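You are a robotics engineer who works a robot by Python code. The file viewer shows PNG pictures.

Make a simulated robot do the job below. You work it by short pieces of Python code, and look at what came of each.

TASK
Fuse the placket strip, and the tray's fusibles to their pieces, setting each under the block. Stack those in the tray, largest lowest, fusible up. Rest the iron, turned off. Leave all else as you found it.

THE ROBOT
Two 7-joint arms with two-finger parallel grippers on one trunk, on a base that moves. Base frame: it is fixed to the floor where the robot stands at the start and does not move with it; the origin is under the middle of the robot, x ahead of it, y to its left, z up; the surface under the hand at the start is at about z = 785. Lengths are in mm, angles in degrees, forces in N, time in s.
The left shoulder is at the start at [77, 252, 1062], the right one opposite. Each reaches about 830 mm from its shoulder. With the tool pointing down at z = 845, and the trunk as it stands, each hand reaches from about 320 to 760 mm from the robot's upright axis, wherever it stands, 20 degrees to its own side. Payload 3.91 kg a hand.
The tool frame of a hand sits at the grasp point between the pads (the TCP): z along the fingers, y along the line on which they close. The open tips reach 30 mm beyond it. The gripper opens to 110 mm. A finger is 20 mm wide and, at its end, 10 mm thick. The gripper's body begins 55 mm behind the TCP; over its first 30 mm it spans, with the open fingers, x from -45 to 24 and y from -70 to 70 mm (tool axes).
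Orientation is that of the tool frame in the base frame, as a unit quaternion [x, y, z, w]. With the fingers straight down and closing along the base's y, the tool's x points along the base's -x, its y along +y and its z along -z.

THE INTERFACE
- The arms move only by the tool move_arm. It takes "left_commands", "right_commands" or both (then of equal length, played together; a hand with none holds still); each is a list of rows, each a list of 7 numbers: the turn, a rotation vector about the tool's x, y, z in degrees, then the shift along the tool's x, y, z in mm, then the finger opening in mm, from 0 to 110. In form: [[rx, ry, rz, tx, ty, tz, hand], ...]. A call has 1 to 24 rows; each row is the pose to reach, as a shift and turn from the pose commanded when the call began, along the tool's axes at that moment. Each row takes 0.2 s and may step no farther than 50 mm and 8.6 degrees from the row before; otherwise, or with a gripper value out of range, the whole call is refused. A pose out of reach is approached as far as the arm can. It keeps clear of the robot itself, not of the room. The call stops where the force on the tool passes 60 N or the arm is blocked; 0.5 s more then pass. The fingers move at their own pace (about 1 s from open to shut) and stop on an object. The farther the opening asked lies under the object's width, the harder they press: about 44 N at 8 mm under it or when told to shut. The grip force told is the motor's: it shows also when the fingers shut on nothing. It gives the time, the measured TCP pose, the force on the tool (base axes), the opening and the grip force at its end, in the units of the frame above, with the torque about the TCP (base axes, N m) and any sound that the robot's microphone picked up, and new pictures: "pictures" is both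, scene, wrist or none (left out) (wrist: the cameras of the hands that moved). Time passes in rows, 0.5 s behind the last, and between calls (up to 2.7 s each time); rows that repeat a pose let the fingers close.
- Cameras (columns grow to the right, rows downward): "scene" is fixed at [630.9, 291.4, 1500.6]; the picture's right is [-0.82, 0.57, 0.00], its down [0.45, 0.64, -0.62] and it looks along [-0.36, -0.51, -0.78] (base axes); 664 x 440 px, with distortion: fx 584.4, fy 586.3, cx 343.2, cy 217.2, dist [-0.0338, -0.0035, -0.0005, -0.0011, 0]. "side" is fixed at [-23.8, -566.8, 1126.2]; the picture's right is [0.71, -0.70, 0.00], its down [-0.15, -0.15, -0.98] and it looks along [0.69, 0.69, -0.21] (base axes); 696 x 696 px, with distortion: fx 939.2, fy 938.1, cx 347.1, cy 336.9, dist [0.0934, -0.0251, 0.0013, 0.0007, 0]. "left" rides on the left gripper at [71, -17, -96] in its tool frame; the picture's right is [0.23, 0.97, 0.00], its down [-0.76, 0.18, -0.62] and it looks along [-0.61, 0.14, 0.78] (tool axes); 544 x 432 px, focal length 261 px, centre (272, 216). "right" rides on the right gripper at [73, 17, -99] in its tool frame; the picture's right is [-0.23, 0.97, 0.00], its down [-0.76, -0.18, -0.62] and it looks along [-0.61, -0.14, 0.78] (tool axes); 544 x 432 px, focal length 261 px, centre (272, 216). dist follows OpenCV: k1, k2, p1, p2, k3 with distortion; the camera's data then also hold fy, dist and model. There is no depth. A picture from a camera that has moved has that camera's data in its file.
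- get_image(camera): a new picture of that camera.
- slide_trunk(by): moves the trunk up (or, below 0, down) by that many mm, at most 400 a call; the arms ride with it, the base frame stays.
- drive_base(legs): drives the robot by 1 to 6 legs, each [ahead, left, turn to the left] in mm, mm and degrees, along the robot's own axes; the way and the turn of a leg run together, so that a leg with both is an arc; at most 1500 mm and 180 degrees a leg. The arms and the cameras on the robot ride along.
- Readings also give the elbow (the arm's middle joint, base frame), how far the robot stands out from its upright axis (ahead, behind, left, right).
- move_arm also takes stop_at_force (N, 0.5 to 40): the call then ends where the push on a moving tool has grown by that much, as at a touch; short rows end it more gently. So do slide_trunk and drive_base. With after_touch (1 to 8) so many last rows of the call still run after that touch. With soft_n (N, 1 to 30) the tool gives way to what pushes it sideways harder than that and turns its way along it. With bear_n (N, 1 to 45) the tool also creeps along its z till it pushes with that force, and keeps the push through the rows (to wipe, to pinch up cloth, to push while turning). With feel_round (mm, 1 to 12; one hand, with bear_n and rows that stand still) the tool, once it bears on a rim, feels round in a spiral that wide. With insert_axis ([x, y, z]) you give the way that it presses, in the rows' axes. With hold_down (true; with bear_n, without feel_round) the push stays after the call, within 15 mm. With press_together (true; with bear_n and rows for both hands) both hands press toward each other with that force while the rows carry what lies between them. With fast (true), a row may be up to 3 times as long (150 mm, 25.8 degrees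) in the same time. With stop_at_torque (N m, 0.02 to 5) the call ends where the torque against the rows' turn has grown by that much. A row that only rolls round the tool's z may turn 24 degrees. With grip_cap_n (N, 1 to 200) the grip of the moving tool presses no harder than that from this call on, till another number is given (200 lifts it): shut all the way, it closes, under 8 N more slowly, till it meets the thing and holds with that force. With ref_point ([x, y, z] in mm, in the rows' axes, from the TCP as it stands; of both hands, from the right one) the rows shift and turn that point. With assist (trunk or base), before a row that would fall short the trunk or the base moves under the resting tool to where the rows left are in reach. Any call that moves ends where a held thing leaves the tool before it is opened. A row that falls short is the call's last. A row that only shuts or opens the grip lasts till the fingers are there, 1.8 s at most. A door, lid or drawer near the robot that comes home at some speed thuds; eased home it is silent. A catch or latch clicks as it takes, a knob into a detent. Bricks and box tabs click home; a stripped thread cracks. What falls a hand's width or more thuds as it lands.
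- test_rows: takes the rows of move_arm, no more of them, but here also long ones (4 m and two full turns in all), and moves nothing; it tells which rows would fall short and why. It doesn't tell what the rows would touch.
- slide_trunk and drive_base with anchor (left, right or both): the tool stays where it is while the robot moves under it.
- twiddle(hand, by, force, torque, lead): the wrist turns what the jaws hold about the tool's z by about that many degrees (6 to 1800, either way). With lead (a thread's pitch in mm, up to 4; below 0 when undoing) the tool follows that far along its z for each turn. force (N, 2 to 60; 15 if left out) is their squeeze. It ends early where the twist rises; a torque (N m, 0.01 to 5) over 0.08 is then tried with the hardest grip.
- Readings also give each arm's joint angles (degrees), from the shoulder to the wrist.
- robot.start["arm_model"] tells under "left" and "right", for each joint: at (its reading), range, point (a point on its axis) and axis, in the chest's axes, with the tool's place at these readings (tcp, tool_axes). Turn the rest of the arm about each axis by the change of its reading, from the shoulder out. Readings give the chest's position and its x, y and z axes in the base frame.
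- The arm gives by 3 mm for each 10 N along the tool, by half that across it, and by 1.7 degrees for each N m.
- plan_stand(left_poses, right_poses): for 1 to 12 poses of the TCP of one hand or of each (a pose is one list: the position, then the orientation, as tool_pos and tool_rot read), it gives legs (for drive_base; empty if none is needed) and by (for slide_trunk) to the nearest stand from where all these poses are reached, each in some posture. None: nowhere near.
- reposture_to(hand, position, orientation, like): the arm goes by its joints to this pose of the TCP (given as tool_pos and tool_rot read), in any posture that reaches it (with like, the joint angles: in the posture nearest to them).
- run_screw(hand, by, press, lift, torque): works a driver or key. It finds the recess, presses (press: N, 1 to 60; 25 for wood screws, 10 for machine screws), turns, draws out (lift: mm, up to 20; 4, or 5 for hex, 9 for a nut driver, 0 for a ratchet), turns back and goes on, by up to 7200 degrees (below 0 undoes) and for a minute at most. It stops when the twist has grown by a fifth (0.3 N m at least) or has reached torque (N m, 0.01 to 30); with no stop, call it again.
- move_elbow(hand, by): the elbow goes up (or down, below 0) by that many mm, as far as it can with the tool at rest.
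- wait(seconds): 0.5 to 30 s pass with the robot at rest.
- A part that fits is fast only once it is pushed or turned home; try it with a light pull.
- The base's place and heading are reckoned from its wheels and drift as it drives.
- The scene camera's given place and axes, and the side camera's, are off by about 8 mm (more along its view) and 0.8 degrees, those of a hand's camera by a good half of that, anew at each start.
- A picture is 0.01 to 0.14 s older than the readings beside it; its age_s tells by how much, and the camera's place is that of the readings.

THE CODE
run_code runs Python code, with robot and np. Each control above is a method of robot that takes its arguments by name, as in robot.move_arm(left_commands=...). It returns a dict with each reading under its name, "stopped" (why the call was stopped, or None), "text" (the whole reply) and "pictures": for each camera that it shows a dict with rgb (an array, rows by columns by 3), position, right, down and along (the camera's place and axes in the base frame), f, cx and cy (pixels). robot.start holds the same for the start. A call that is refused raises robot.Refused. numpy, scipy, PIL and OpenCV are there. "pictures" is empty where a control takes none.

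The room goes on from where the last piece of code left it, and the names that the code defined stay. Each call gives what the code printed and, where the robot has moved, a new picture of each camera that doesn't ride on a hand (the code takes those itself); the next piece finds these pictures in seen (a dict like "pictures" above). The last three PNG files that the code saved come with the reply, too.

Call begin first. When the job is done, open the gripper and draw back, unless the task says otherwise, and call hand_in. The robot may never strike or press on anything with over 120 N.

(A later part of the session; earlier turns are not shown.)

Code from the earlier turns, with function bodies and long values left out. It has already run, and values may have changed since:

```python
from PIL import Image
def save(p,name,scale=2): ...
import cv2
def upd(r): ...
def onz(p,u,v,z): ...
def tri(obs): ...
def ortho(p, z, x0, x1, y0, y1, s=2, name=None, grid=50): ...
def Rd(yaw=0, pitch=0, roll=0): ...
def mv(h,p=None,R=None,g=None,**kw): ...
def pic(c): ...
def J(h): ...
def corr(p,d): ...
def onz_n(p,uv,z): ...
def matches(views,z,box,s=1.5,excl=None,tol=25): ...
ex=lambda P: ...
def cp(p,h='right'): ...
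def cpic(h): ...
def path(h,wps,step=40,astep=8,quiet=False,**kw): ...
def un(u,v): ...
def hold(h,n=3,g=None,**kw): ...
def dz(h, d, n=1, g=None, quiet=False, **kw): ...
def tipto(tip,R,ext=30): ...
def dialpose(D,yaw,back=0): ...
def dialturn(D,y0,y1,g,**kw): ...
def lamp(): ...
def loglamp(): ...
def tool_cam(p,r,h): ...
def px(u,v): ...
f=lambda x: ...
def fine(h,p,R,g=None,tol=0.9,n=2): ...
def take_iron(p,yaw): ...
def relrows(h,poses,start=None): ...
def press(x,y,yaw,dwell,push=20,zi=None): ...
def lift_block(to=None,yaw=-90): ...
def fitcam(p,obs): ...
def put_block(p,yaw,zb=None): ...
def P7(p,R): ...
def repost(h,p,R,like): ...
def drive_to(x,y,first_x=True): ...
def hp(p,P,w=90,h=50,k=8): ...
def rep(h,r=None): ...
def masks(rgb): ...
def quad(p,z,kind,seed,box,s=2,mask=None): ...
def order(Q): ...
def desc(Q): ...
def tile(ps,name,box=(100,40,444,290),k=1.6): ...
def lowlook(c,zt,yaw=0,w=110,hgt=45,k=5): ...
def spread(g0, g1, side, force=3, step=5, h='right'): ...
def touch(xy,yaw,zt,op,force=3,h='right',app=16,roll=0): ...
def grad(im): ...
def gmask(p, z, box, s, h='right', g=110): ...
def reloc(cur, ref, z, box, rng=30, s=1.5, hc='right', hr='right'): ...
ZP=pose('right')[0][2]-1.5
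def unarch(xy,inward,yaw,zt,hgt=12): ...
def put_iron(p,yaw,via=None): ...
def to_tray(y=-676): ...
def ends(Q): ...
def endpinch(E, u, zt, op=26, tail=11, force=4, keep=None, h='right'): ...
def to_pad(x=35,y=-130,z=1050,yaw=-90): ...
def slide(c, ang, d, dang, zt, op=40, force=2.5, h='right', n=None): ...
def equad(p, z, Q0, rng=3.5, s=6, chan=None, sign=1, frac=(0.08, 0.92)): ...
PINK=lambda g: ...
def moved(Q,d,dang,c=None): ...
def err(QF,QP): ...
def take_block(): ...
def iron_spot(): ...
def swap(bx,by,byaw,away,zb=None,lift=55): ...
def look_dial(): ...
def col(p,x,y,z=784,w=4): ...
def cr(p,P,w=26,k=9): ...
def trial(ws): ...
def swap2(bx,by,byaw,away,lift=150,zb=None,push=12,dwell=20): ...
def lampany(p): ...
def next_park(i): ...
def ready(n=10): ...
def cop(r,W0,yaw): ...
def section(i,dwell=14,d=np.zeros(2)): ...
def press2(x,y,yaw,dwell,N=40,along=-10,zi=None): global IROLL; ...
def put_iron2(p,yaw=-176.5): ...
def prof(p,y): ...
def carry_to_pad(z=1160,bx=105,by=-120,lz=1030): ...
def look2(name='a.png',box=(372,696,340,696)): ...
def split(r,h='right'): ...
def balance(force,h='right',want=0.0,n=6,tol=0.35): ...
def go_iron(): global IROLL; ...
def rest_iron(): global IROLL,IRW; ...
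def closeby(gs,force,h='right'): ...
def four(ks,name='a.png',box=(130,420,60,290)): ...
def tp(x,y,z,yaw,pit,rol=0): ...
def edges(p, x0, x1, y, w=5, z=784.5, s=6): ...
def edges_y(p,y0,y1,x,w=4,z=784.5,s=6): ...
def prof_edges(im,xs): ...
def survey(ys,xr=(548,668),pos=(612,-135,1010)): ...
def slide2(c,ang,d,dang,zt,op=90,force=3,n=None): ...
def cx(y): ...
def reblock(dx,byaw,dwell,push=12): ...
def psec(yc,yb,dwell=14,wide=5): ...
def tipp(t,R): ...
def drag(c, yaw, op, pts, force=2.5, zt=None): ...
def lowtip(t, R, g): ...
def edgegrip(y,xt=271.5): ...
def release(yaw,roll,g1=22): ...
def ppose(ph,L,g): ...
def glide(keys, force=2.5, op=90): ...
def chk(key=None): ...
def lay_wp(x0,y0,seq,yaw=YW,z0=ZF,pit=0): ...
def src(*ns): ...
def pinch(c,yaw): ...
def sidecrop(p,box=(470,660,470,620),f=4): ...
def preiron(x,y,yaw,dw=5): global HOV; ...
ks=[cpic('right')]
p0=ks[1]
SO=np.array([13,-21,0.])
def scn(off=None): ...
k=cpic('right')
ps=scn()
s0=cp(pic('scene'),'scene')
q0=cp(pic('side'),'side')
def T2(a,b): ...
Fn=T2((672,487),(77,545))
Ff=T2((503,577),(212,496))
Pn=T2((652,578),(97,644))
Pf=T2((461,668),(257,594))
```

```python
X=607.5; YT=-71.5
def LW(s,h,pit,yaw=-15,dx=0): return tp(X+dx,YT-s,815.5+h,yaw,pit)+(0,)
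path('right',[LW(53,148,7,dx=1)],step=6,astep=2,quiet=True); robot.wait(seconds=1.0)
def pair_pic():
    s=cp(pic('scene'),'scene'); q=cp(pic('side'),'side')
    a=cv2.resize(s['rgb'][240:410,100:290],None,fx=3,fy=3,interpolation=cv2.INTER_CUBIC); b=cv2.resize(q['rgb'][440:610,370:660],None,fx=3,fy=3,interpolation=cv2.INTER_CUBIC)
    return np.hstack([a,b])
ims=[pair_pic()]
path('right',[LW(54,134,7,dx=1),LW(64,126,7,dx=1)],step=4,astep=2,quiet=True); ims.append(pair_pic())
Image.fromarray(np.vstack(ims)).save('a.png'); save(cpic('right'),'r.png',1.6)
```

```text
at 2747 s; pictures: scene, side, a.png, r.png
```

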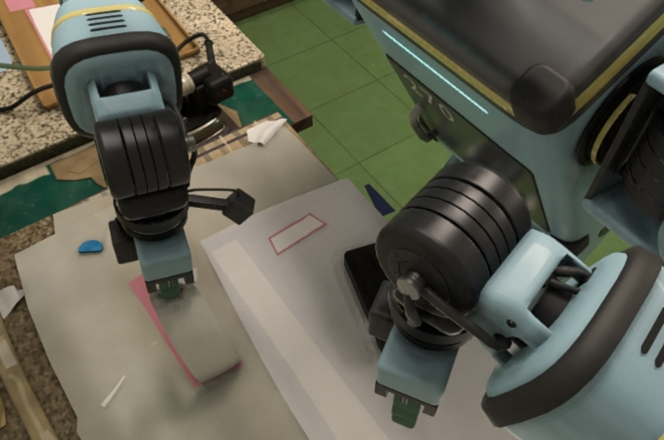

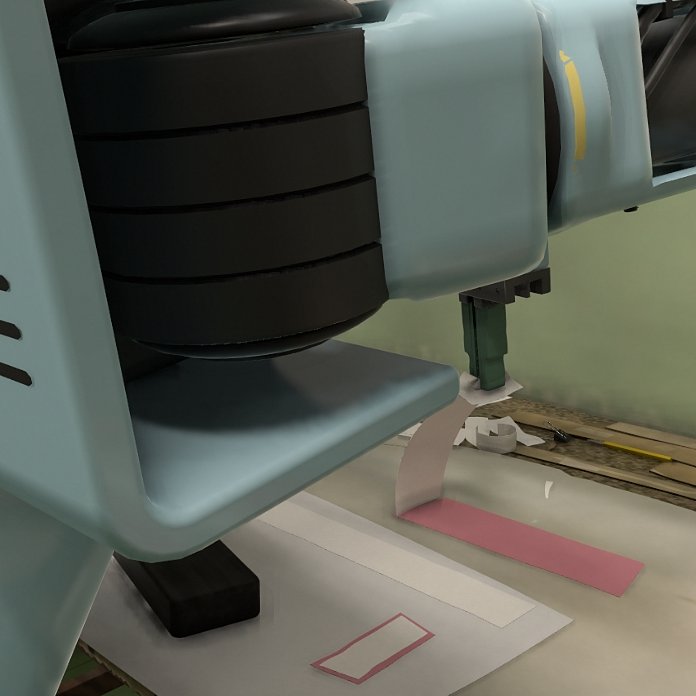

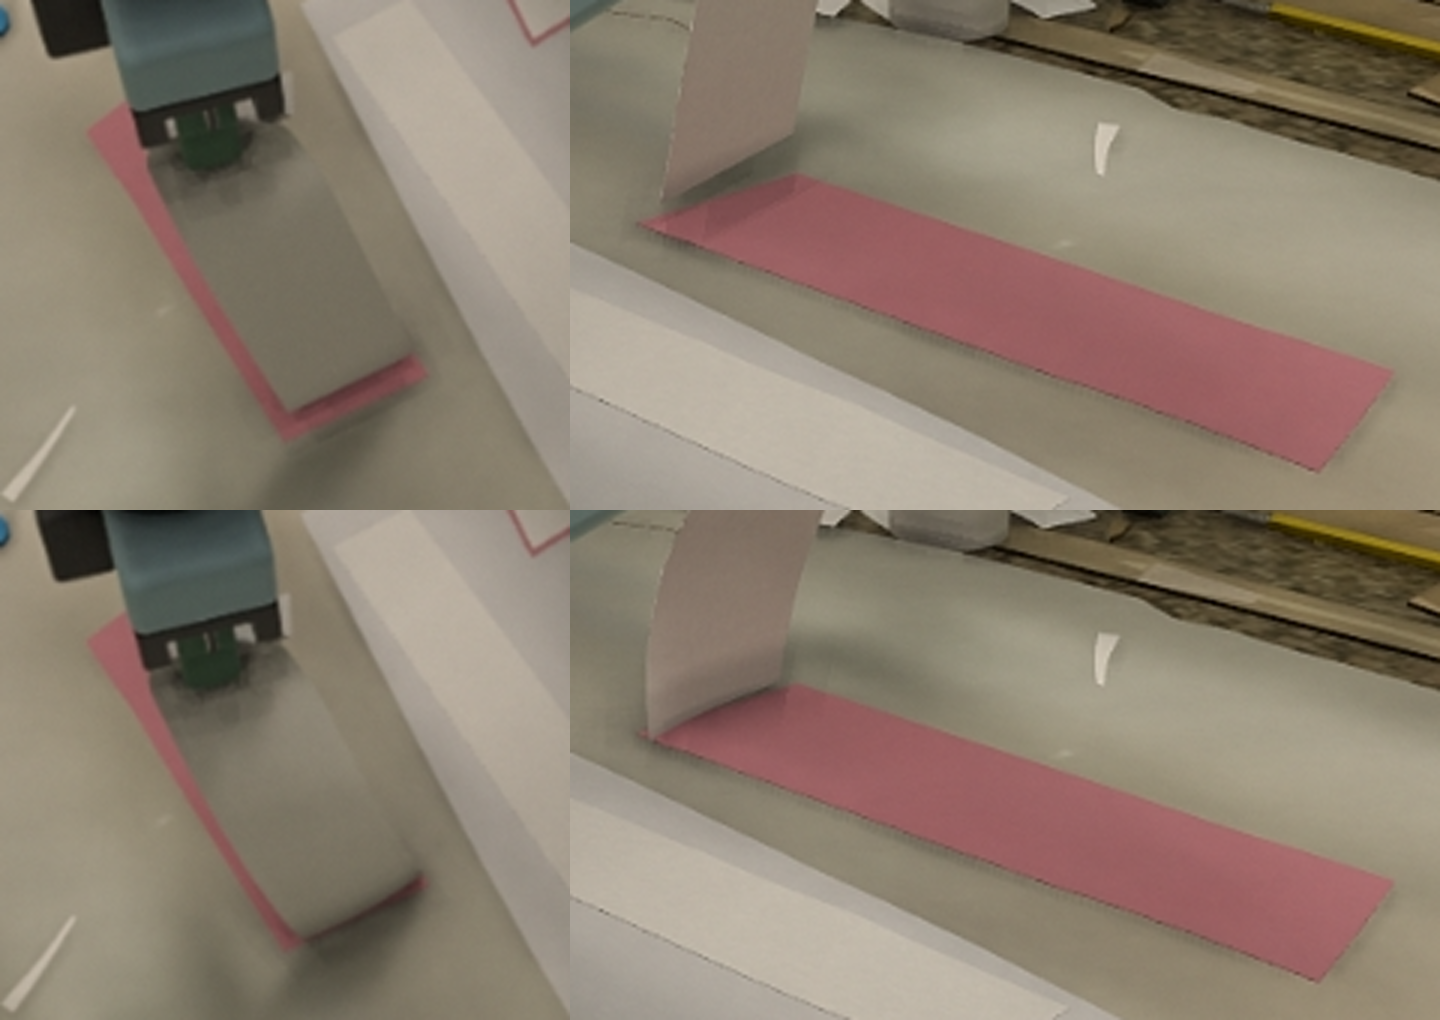

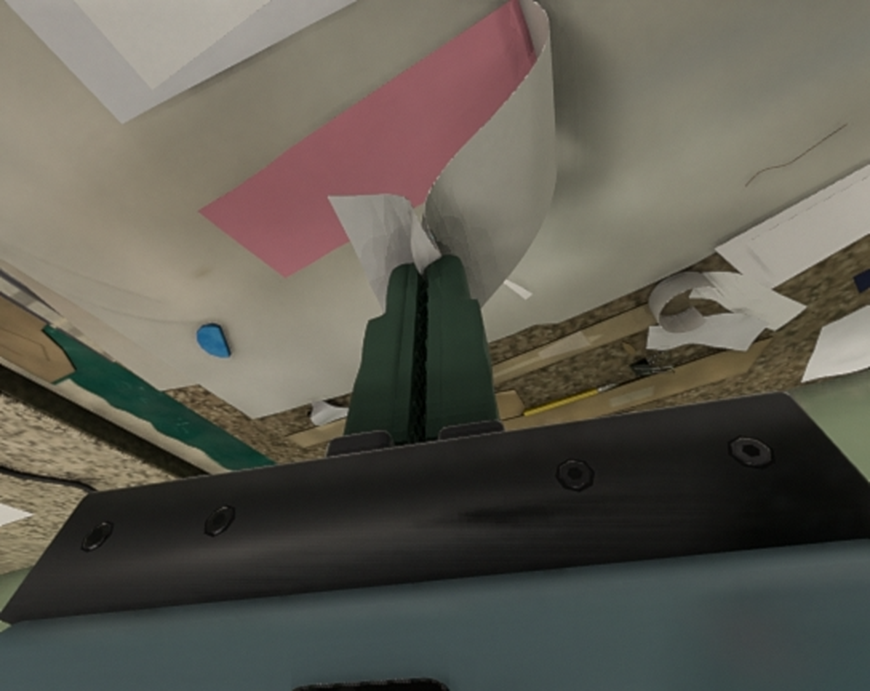

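```python
path('right',[LW(82,121,6,dx=1)],step=4,astep=2,quiet=True); ims=[pair_pic()]
path('right',[LW(100,102,5,dx=0.5)],step=4,astep=2,quiet=True); ims.append(pair_pic())
Image.fromarray(np.vstack(ims)).save('a.png'); save(cpic('right'),'r.png',1.6)
```

```text
at 2750 s; pictures: scene, side, a.png, r.png
```

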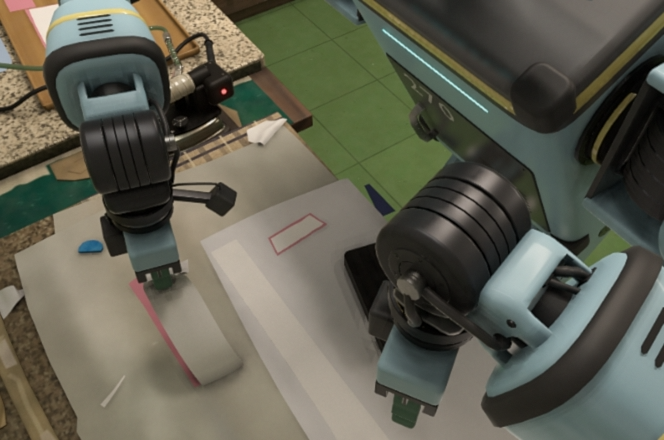

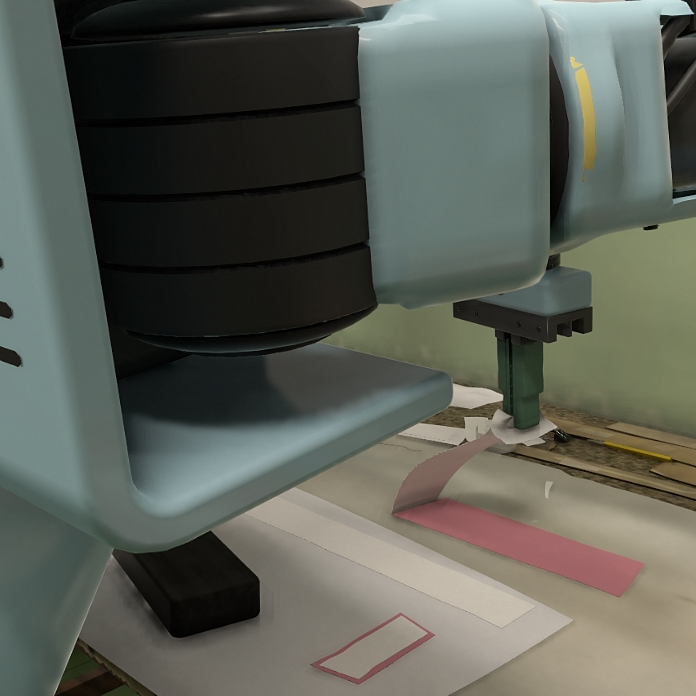

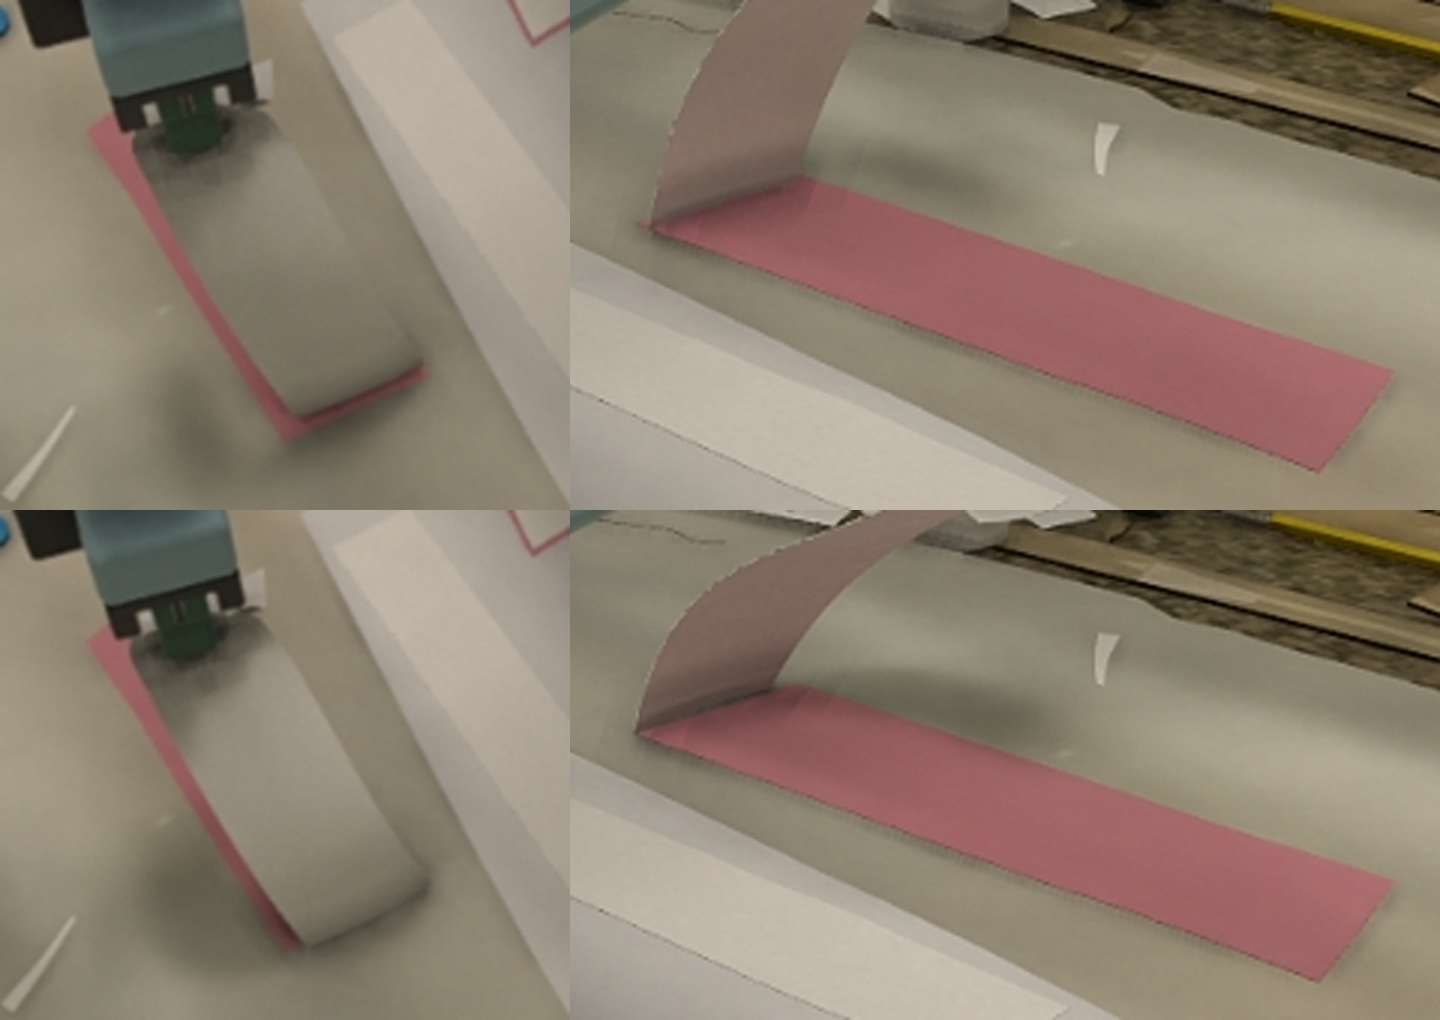

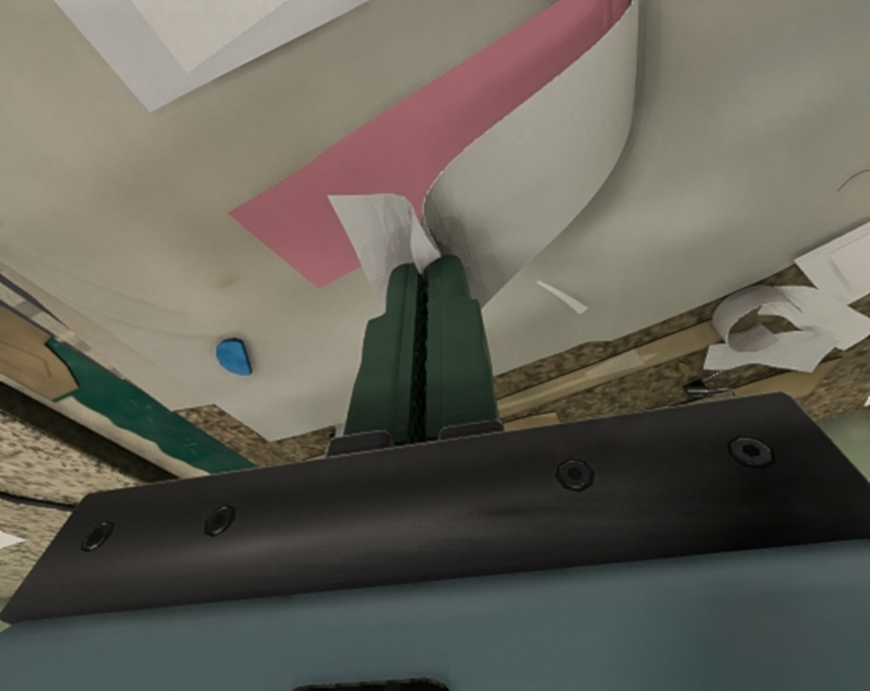

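```python
path('right',[LW(124,84,4,dx=0.5),LW(139,55,3)],step=4,astep=2,quiet=True); ims=[pair_pic()]
path('right',[LW(147,28,1.5),LW(149,12,0)],step=4,astep=2,quiet=True); ims.append(pair_pic())
Image.fromarray(np.vstack(ims)).save('a.png'); k=cpic('right'); save(k,'r.png',1.6); ortho(scn(),785,520,700,-320,-20,s=3,name='b.png')
```

```text
at 2757 s; pictures: scene, side, a.png, r.png, b.png
```

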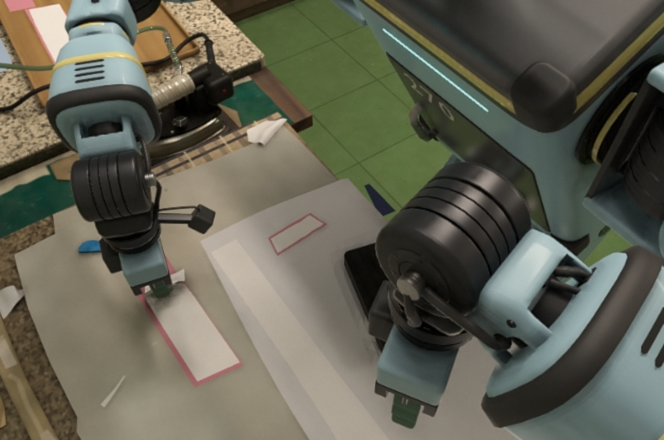

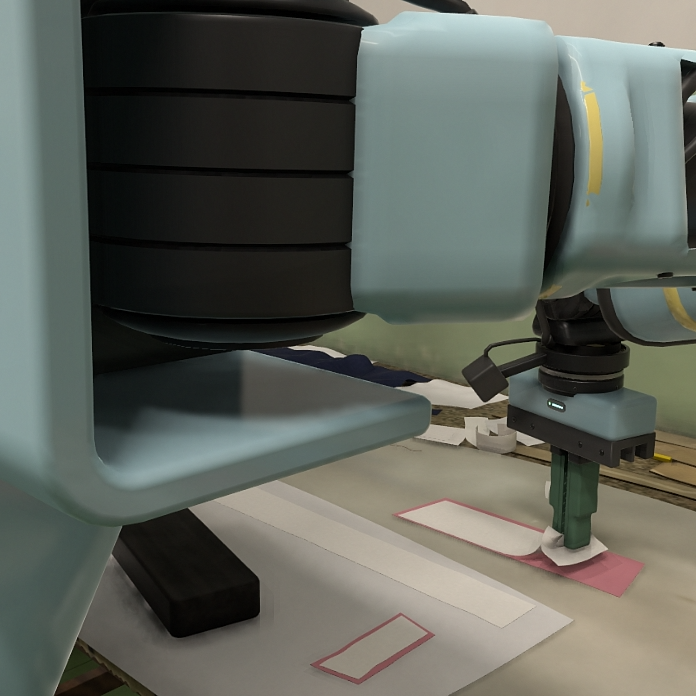

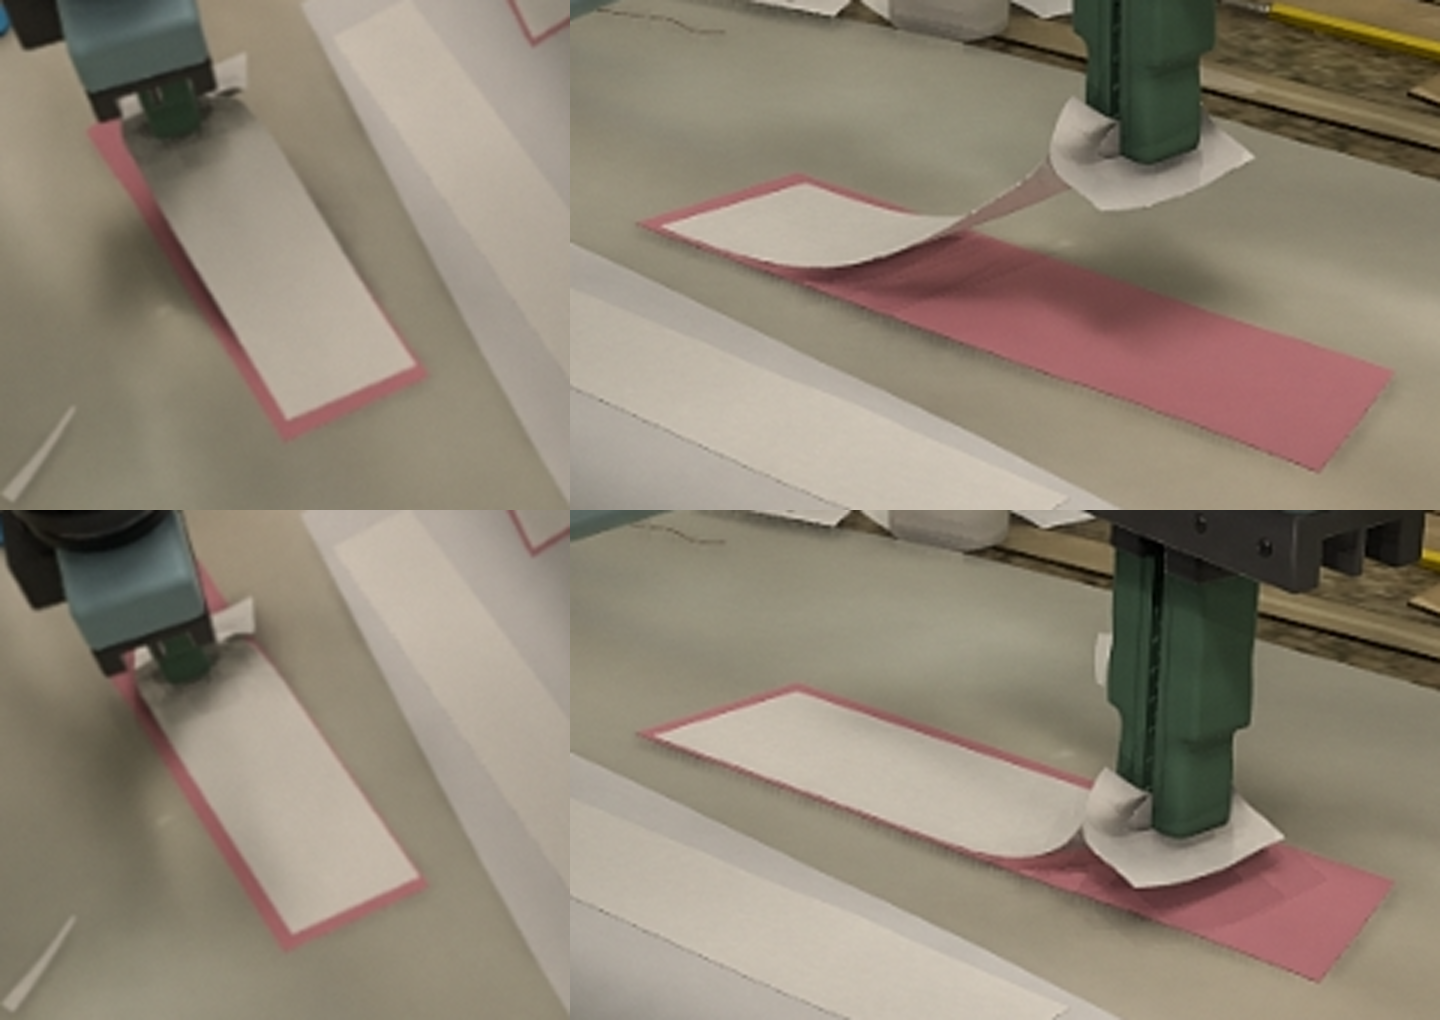

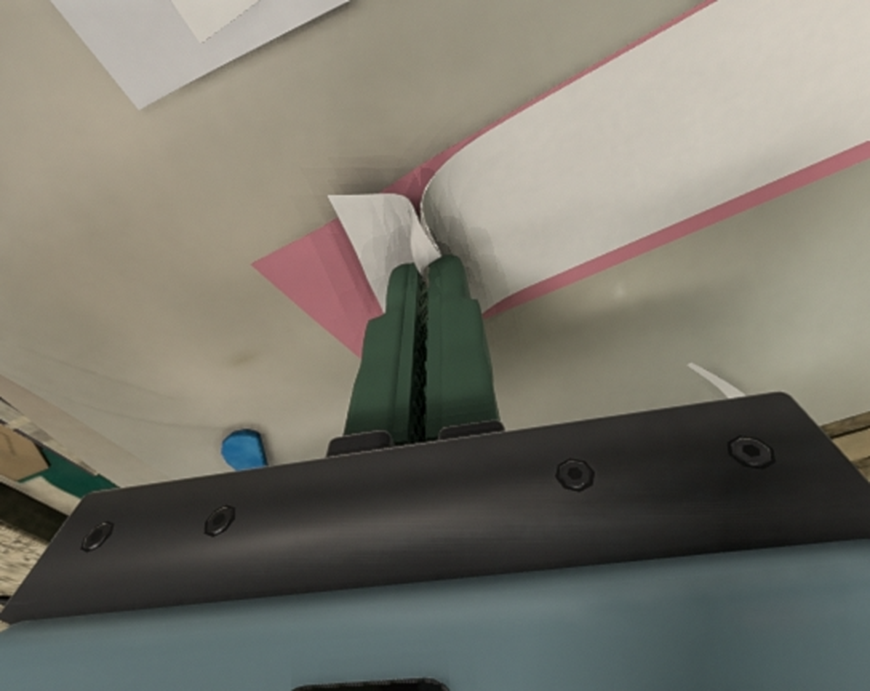

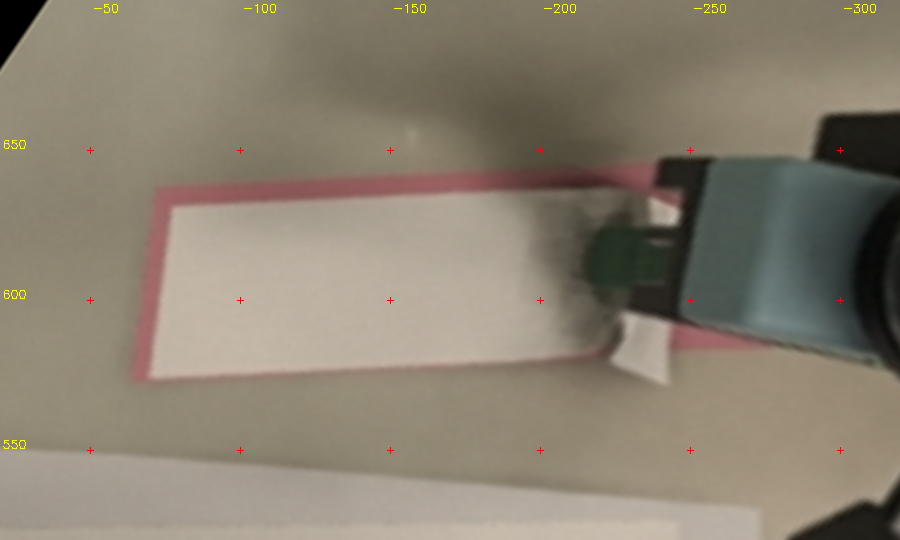

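```python
path('right',[LW(148.5,6,0,dx=2),LW(148,3,0,dx=2.3)],step=2,quiet=True); ims=[pair_pic()]
upd(robot.move_arm(right_commands=[[0,0,0,0,0,0,0]]*3,bear_n=2.5)); rep('right')
spread(2,18,-1,force=2.5,step=4); ks=[cpic('right')]
dz('right',4,2,quiet=True); dz('right',30,3,quiet=True); ks.append(cpic('right')); ims.append(pair_pic())
mv('right',[612,-200,960],Rd(0),110,quiet=True); k=cpic('right'); ortho(k,785,540,680,-310,-40,s=4,name='b.png',grid=25)
Image.fromarray(np.vstack(ims)).save('a.png'); four(ks,'c.png')
```

```text
t=2759.2 right pos=[ 609.9 -220.2  816.8] ypr=[-15.1  -0.    0. ] F=[ 0.1 -0.2  2. ] T=[-0.01, 0.02, 0.01] w=1.8 gf=5.3
t=2760.5 right pos=[ 607.7 -226.8  816.5] ypr=[-15.1  -0.    0.1] F=[0.5 0.6 2.3] T=[0.01, -0.03, -0.01] w=18.5 gf=0.1
at 2763 s; pictures: scene, side, b.png, a.png, c.png
```

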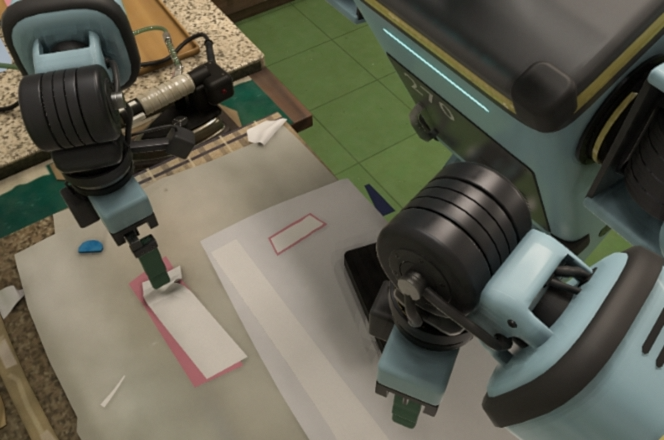

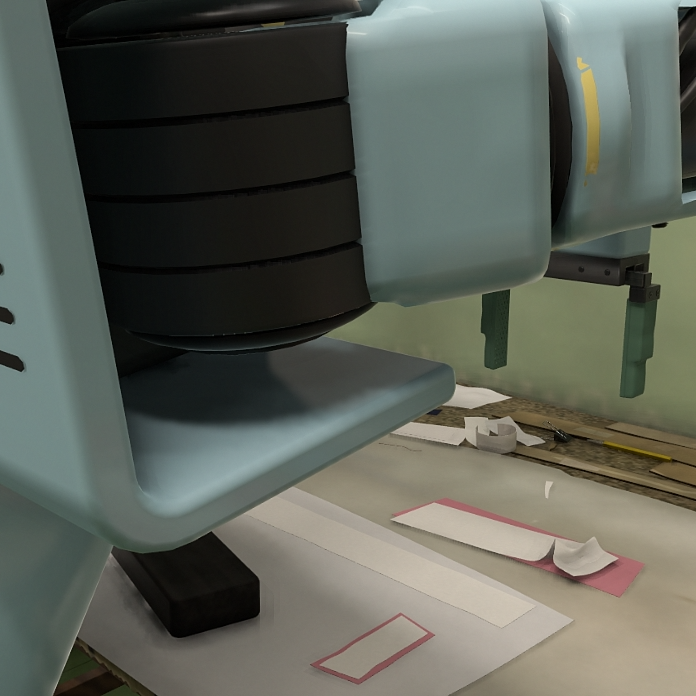

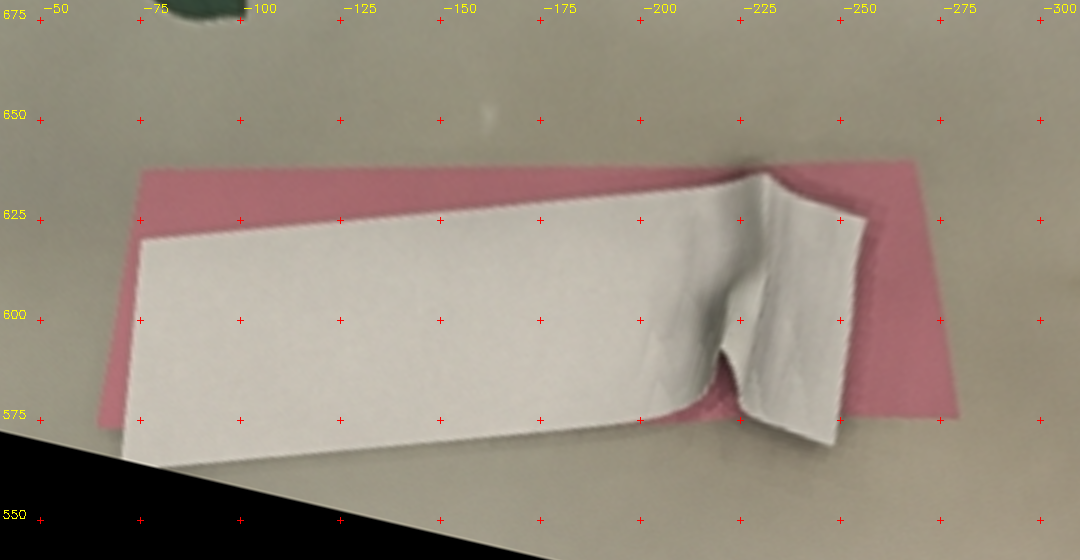

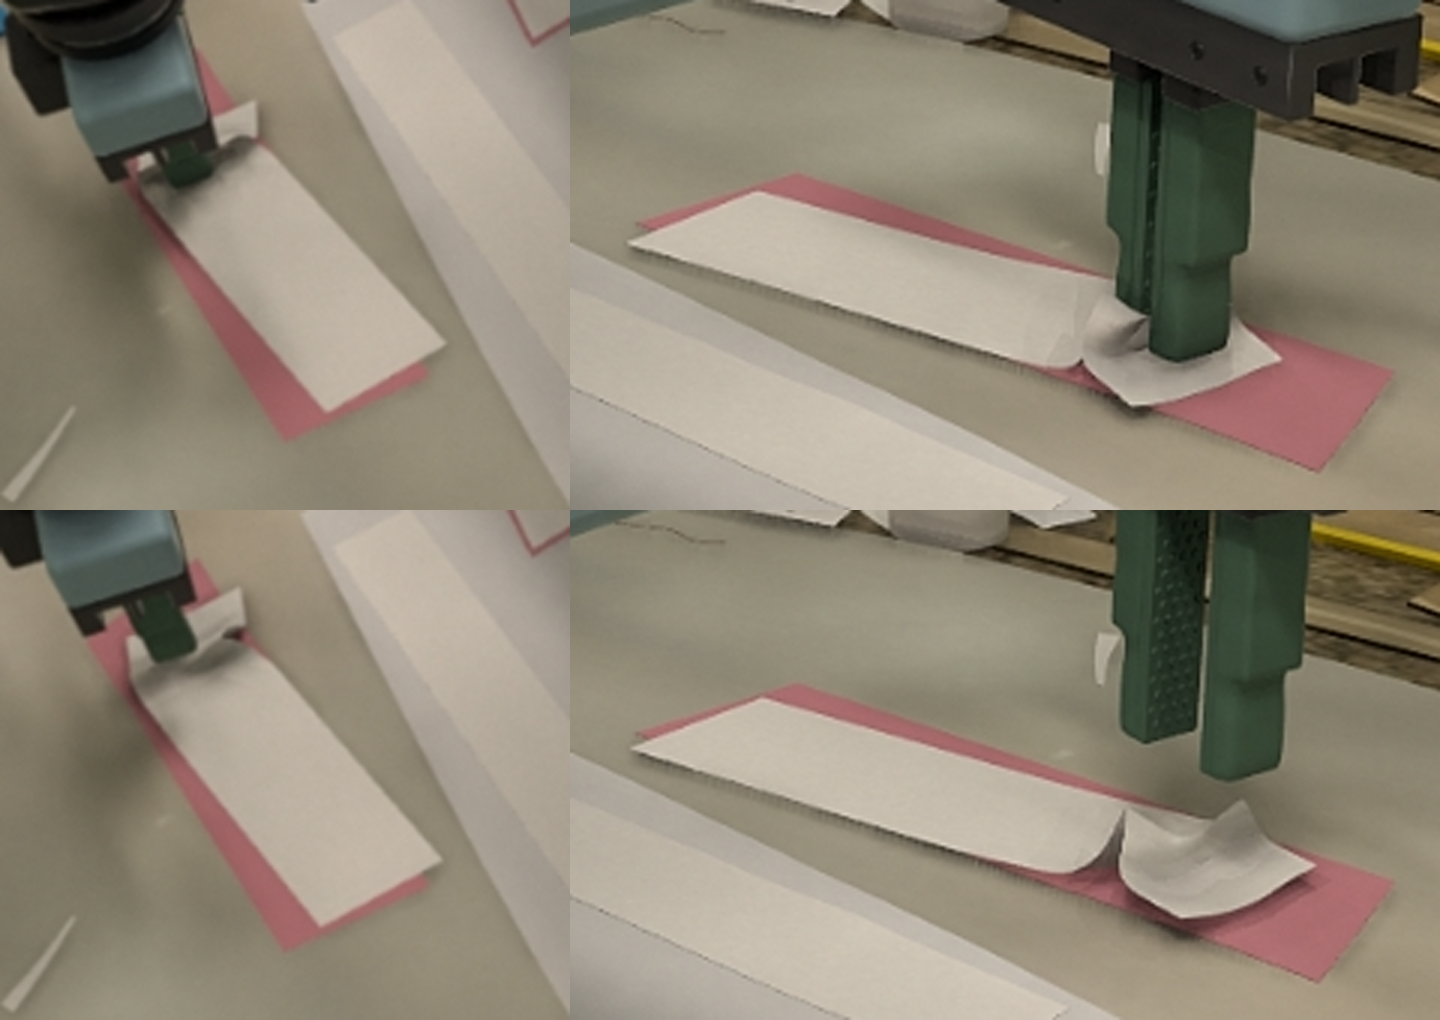

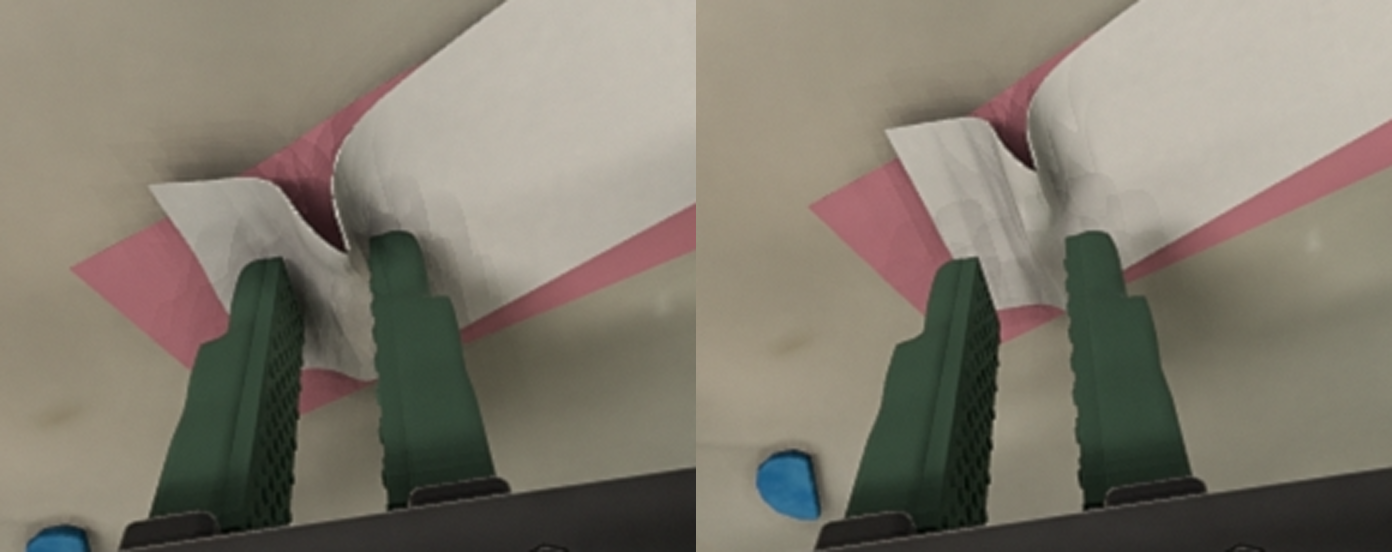

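```python
def stretch(c,yaw,op,to,zt,force=3,app=24,mid=None):
    mv('right',[c[0],c[1],zt+55],Rd(yaw),op,quiet=True); hold('right',2,op)
    touch(c,yaw,zt,op,2.5,app=app); ks=[cpic('right')]
    balance(force+1,tol=0.5,n=3)
    mid=mid or (op+to)/2
    spread(op,mid,-1,force=force,step=4); ks.append(cpic('right'))
    spread(mid,to,-1,force=force,step=3.5); ks.append(cpic('right')); im=pair_pic()
    dz('right',4,2,quiet=True); dz('right',25,2,quiet=True); ks.append(cpic('right')); four(ks,'c.png')
    mv('right',[612,-200,960],Rd(0),110,quiet=True); k=cpic('right'); ortho(k,785,540,680,-310,-40,s=4,name='b.png',grid=25)
    Image.fromarray(np.vstack([im,pair_pic()])).save('a.png'); return k
k=stretch(np.array([590,-217.]),-4,38,64,ZP+1.5)
```

```text
t=2764.8 right pos=[ 588.8 -217.3  872.1] ypr=[-4.2 -0.1 -0.3] F=[ 0.1  0.  -0.1] T=[0.04, 0.0, 0.0] w=38.0 gf=0.0
t=2769.7 right pos=[ 590.5 -219.2  816.1] ypr=[-4.2 -0.2  0.3] F=[ 0.2 -0.2  3.4] T=[-0.06, 0.03, 0.02] w=38.0 gf=0.1
split [-0.9, -0.01] t=2771.9 right pos=[ 590.6 -219.   816. ] ypr=[-4.4 -0.5 -0.1] F=[-0.2  0.1  2.9] T=[0.0, -0.02, -0.01] w=38.2 gf=0.1
t=2773.1 right pos=[ 590.1 -225.5  816.9] ypr=[-4.1 -0.2  0.1] F=[0.8 0.8 3.4] T=[0.0, -0.04, -0.01] w=50.7 gf=0.1
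t=2774.3 right pos=[ 589.8 -230.6  817.4] ypr=[-3.8 -0.2 -0. ] F=[1.  1.4 2.5] T=[0.02, -0.02, -0.04] w=64.0 gf=0.1
at 2777 s; pictures: scene, side, c.png, b.png, a.png
```

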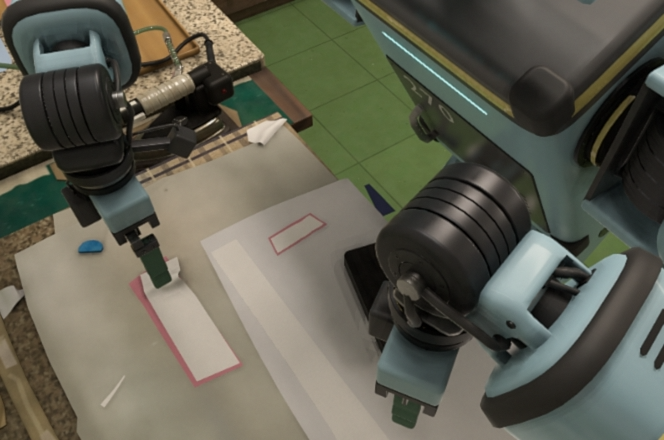

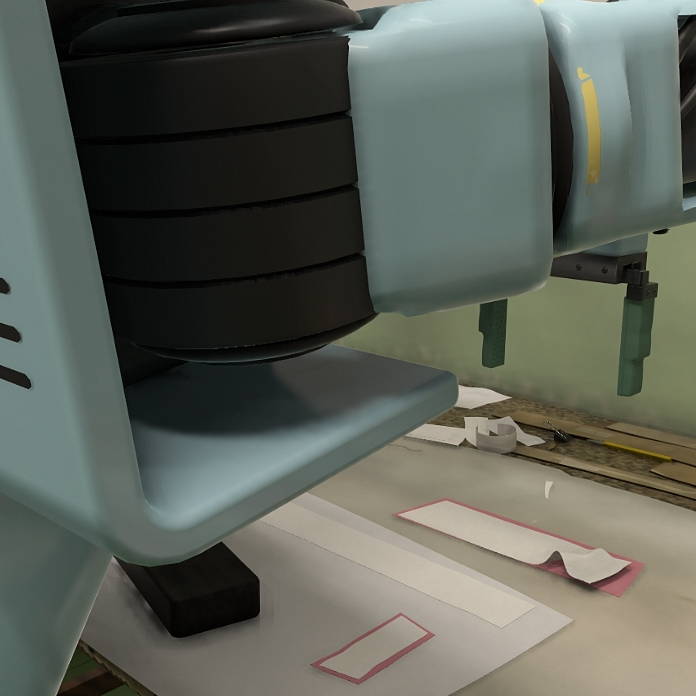

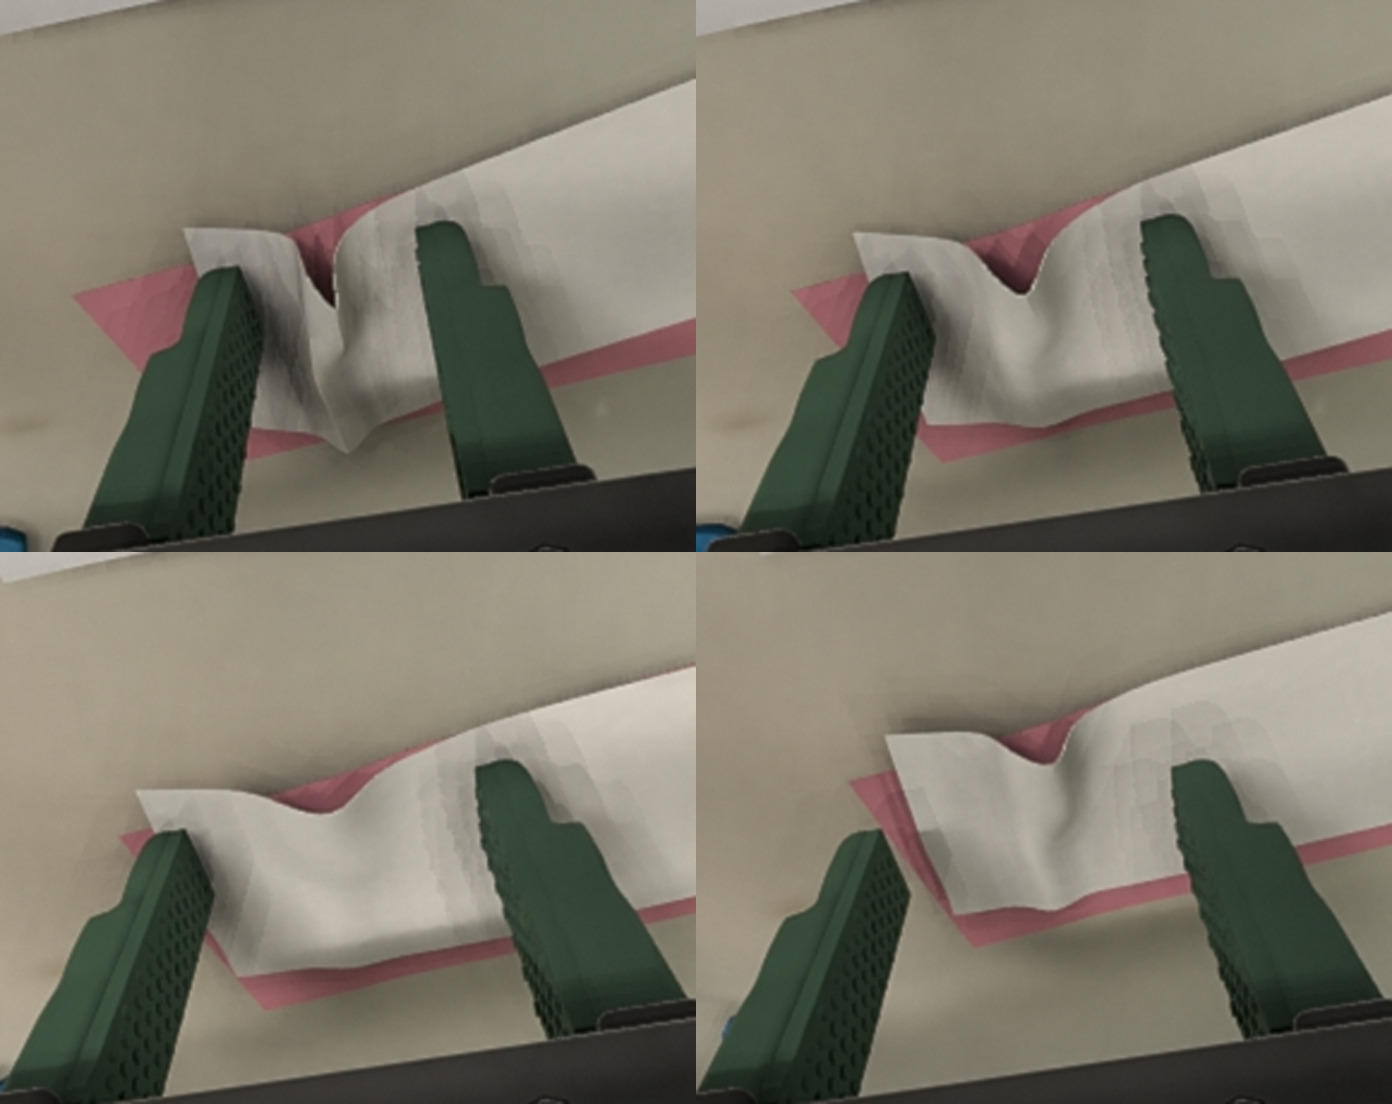

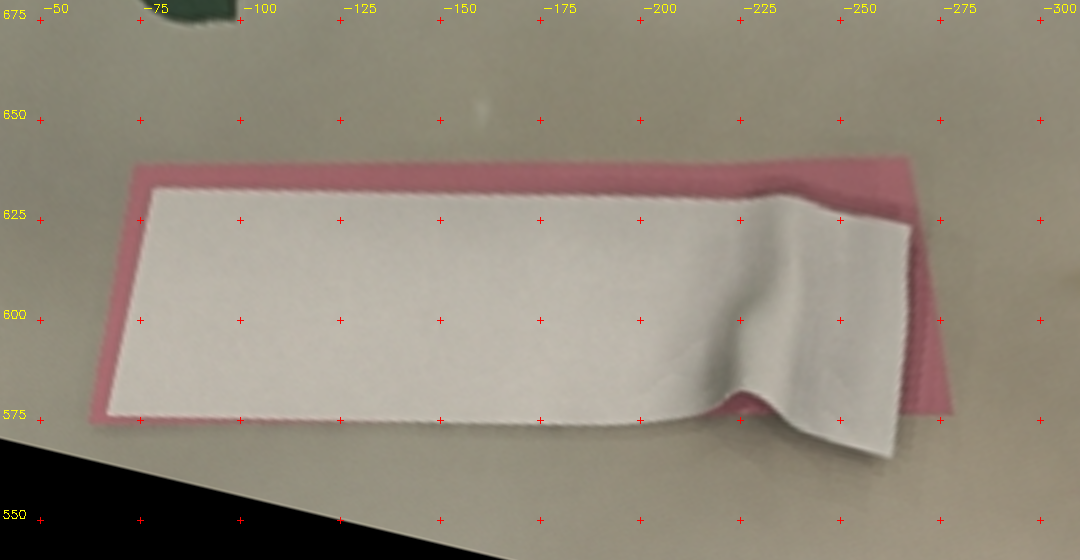

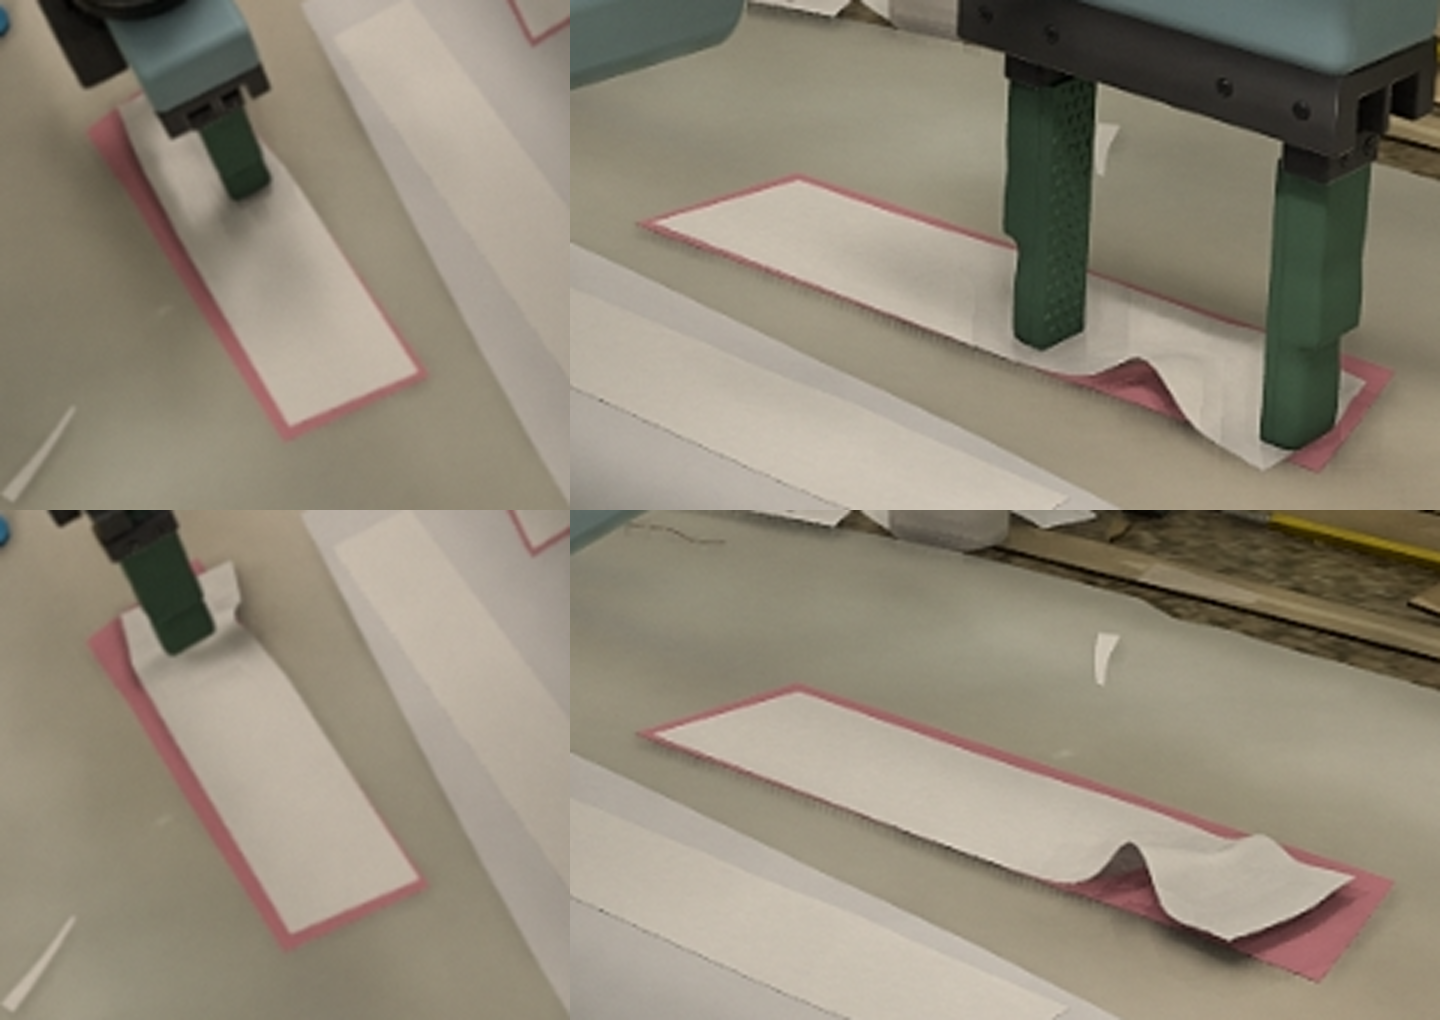

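```python
k=stretch(np.array([581.5,-223.]),-2,46,61,ZP+1.5,app=20)
```

```text
t=2778.5 right pos=[ 582.8 -223.2  871.1] ypr=[-1.7  0.2 -0.3] F=[ 0.4 -0.7  0.3] T=[0.01, -0.01, 0.0] w=45.5 gf=0.1
t=2783.2 right pos=[ 581.6 -222.4  817.7] ypr=[-1.8  0.2  0. ] F=[-0.7  0.   3. ] T=[0.0, 0.01, 0.01] w=45.5 gf=0.1
split [-0.11] t=2784.2 right pos=[ 581.5 -222.4  817.7] ypr=[-1.8  0.2  0. ] F=[-0.2 -0.2  4.2] T=[-0.02, -0.02, -0.01] w=45.5 gf=0.1
t=2785.0 right pos=[ 580.7 -227.3  816.6] ypr=[-1.8  0.3  0.1] F=[0.4 0.4 2.1] T=[0.07, 0.01, -0.03] w=53.3 gf=0.0
t=2786.5 right pos=[ 581.2 -230.   815.9] ypr=[-1.8  0.2 -0.2] F=[0.8 1.  5.6] T=[0.15, -0.05, 0.01] w=61.0 gf=0.9
at 2789 s; pictures: scene, side, c.png, b.png, a.png
```

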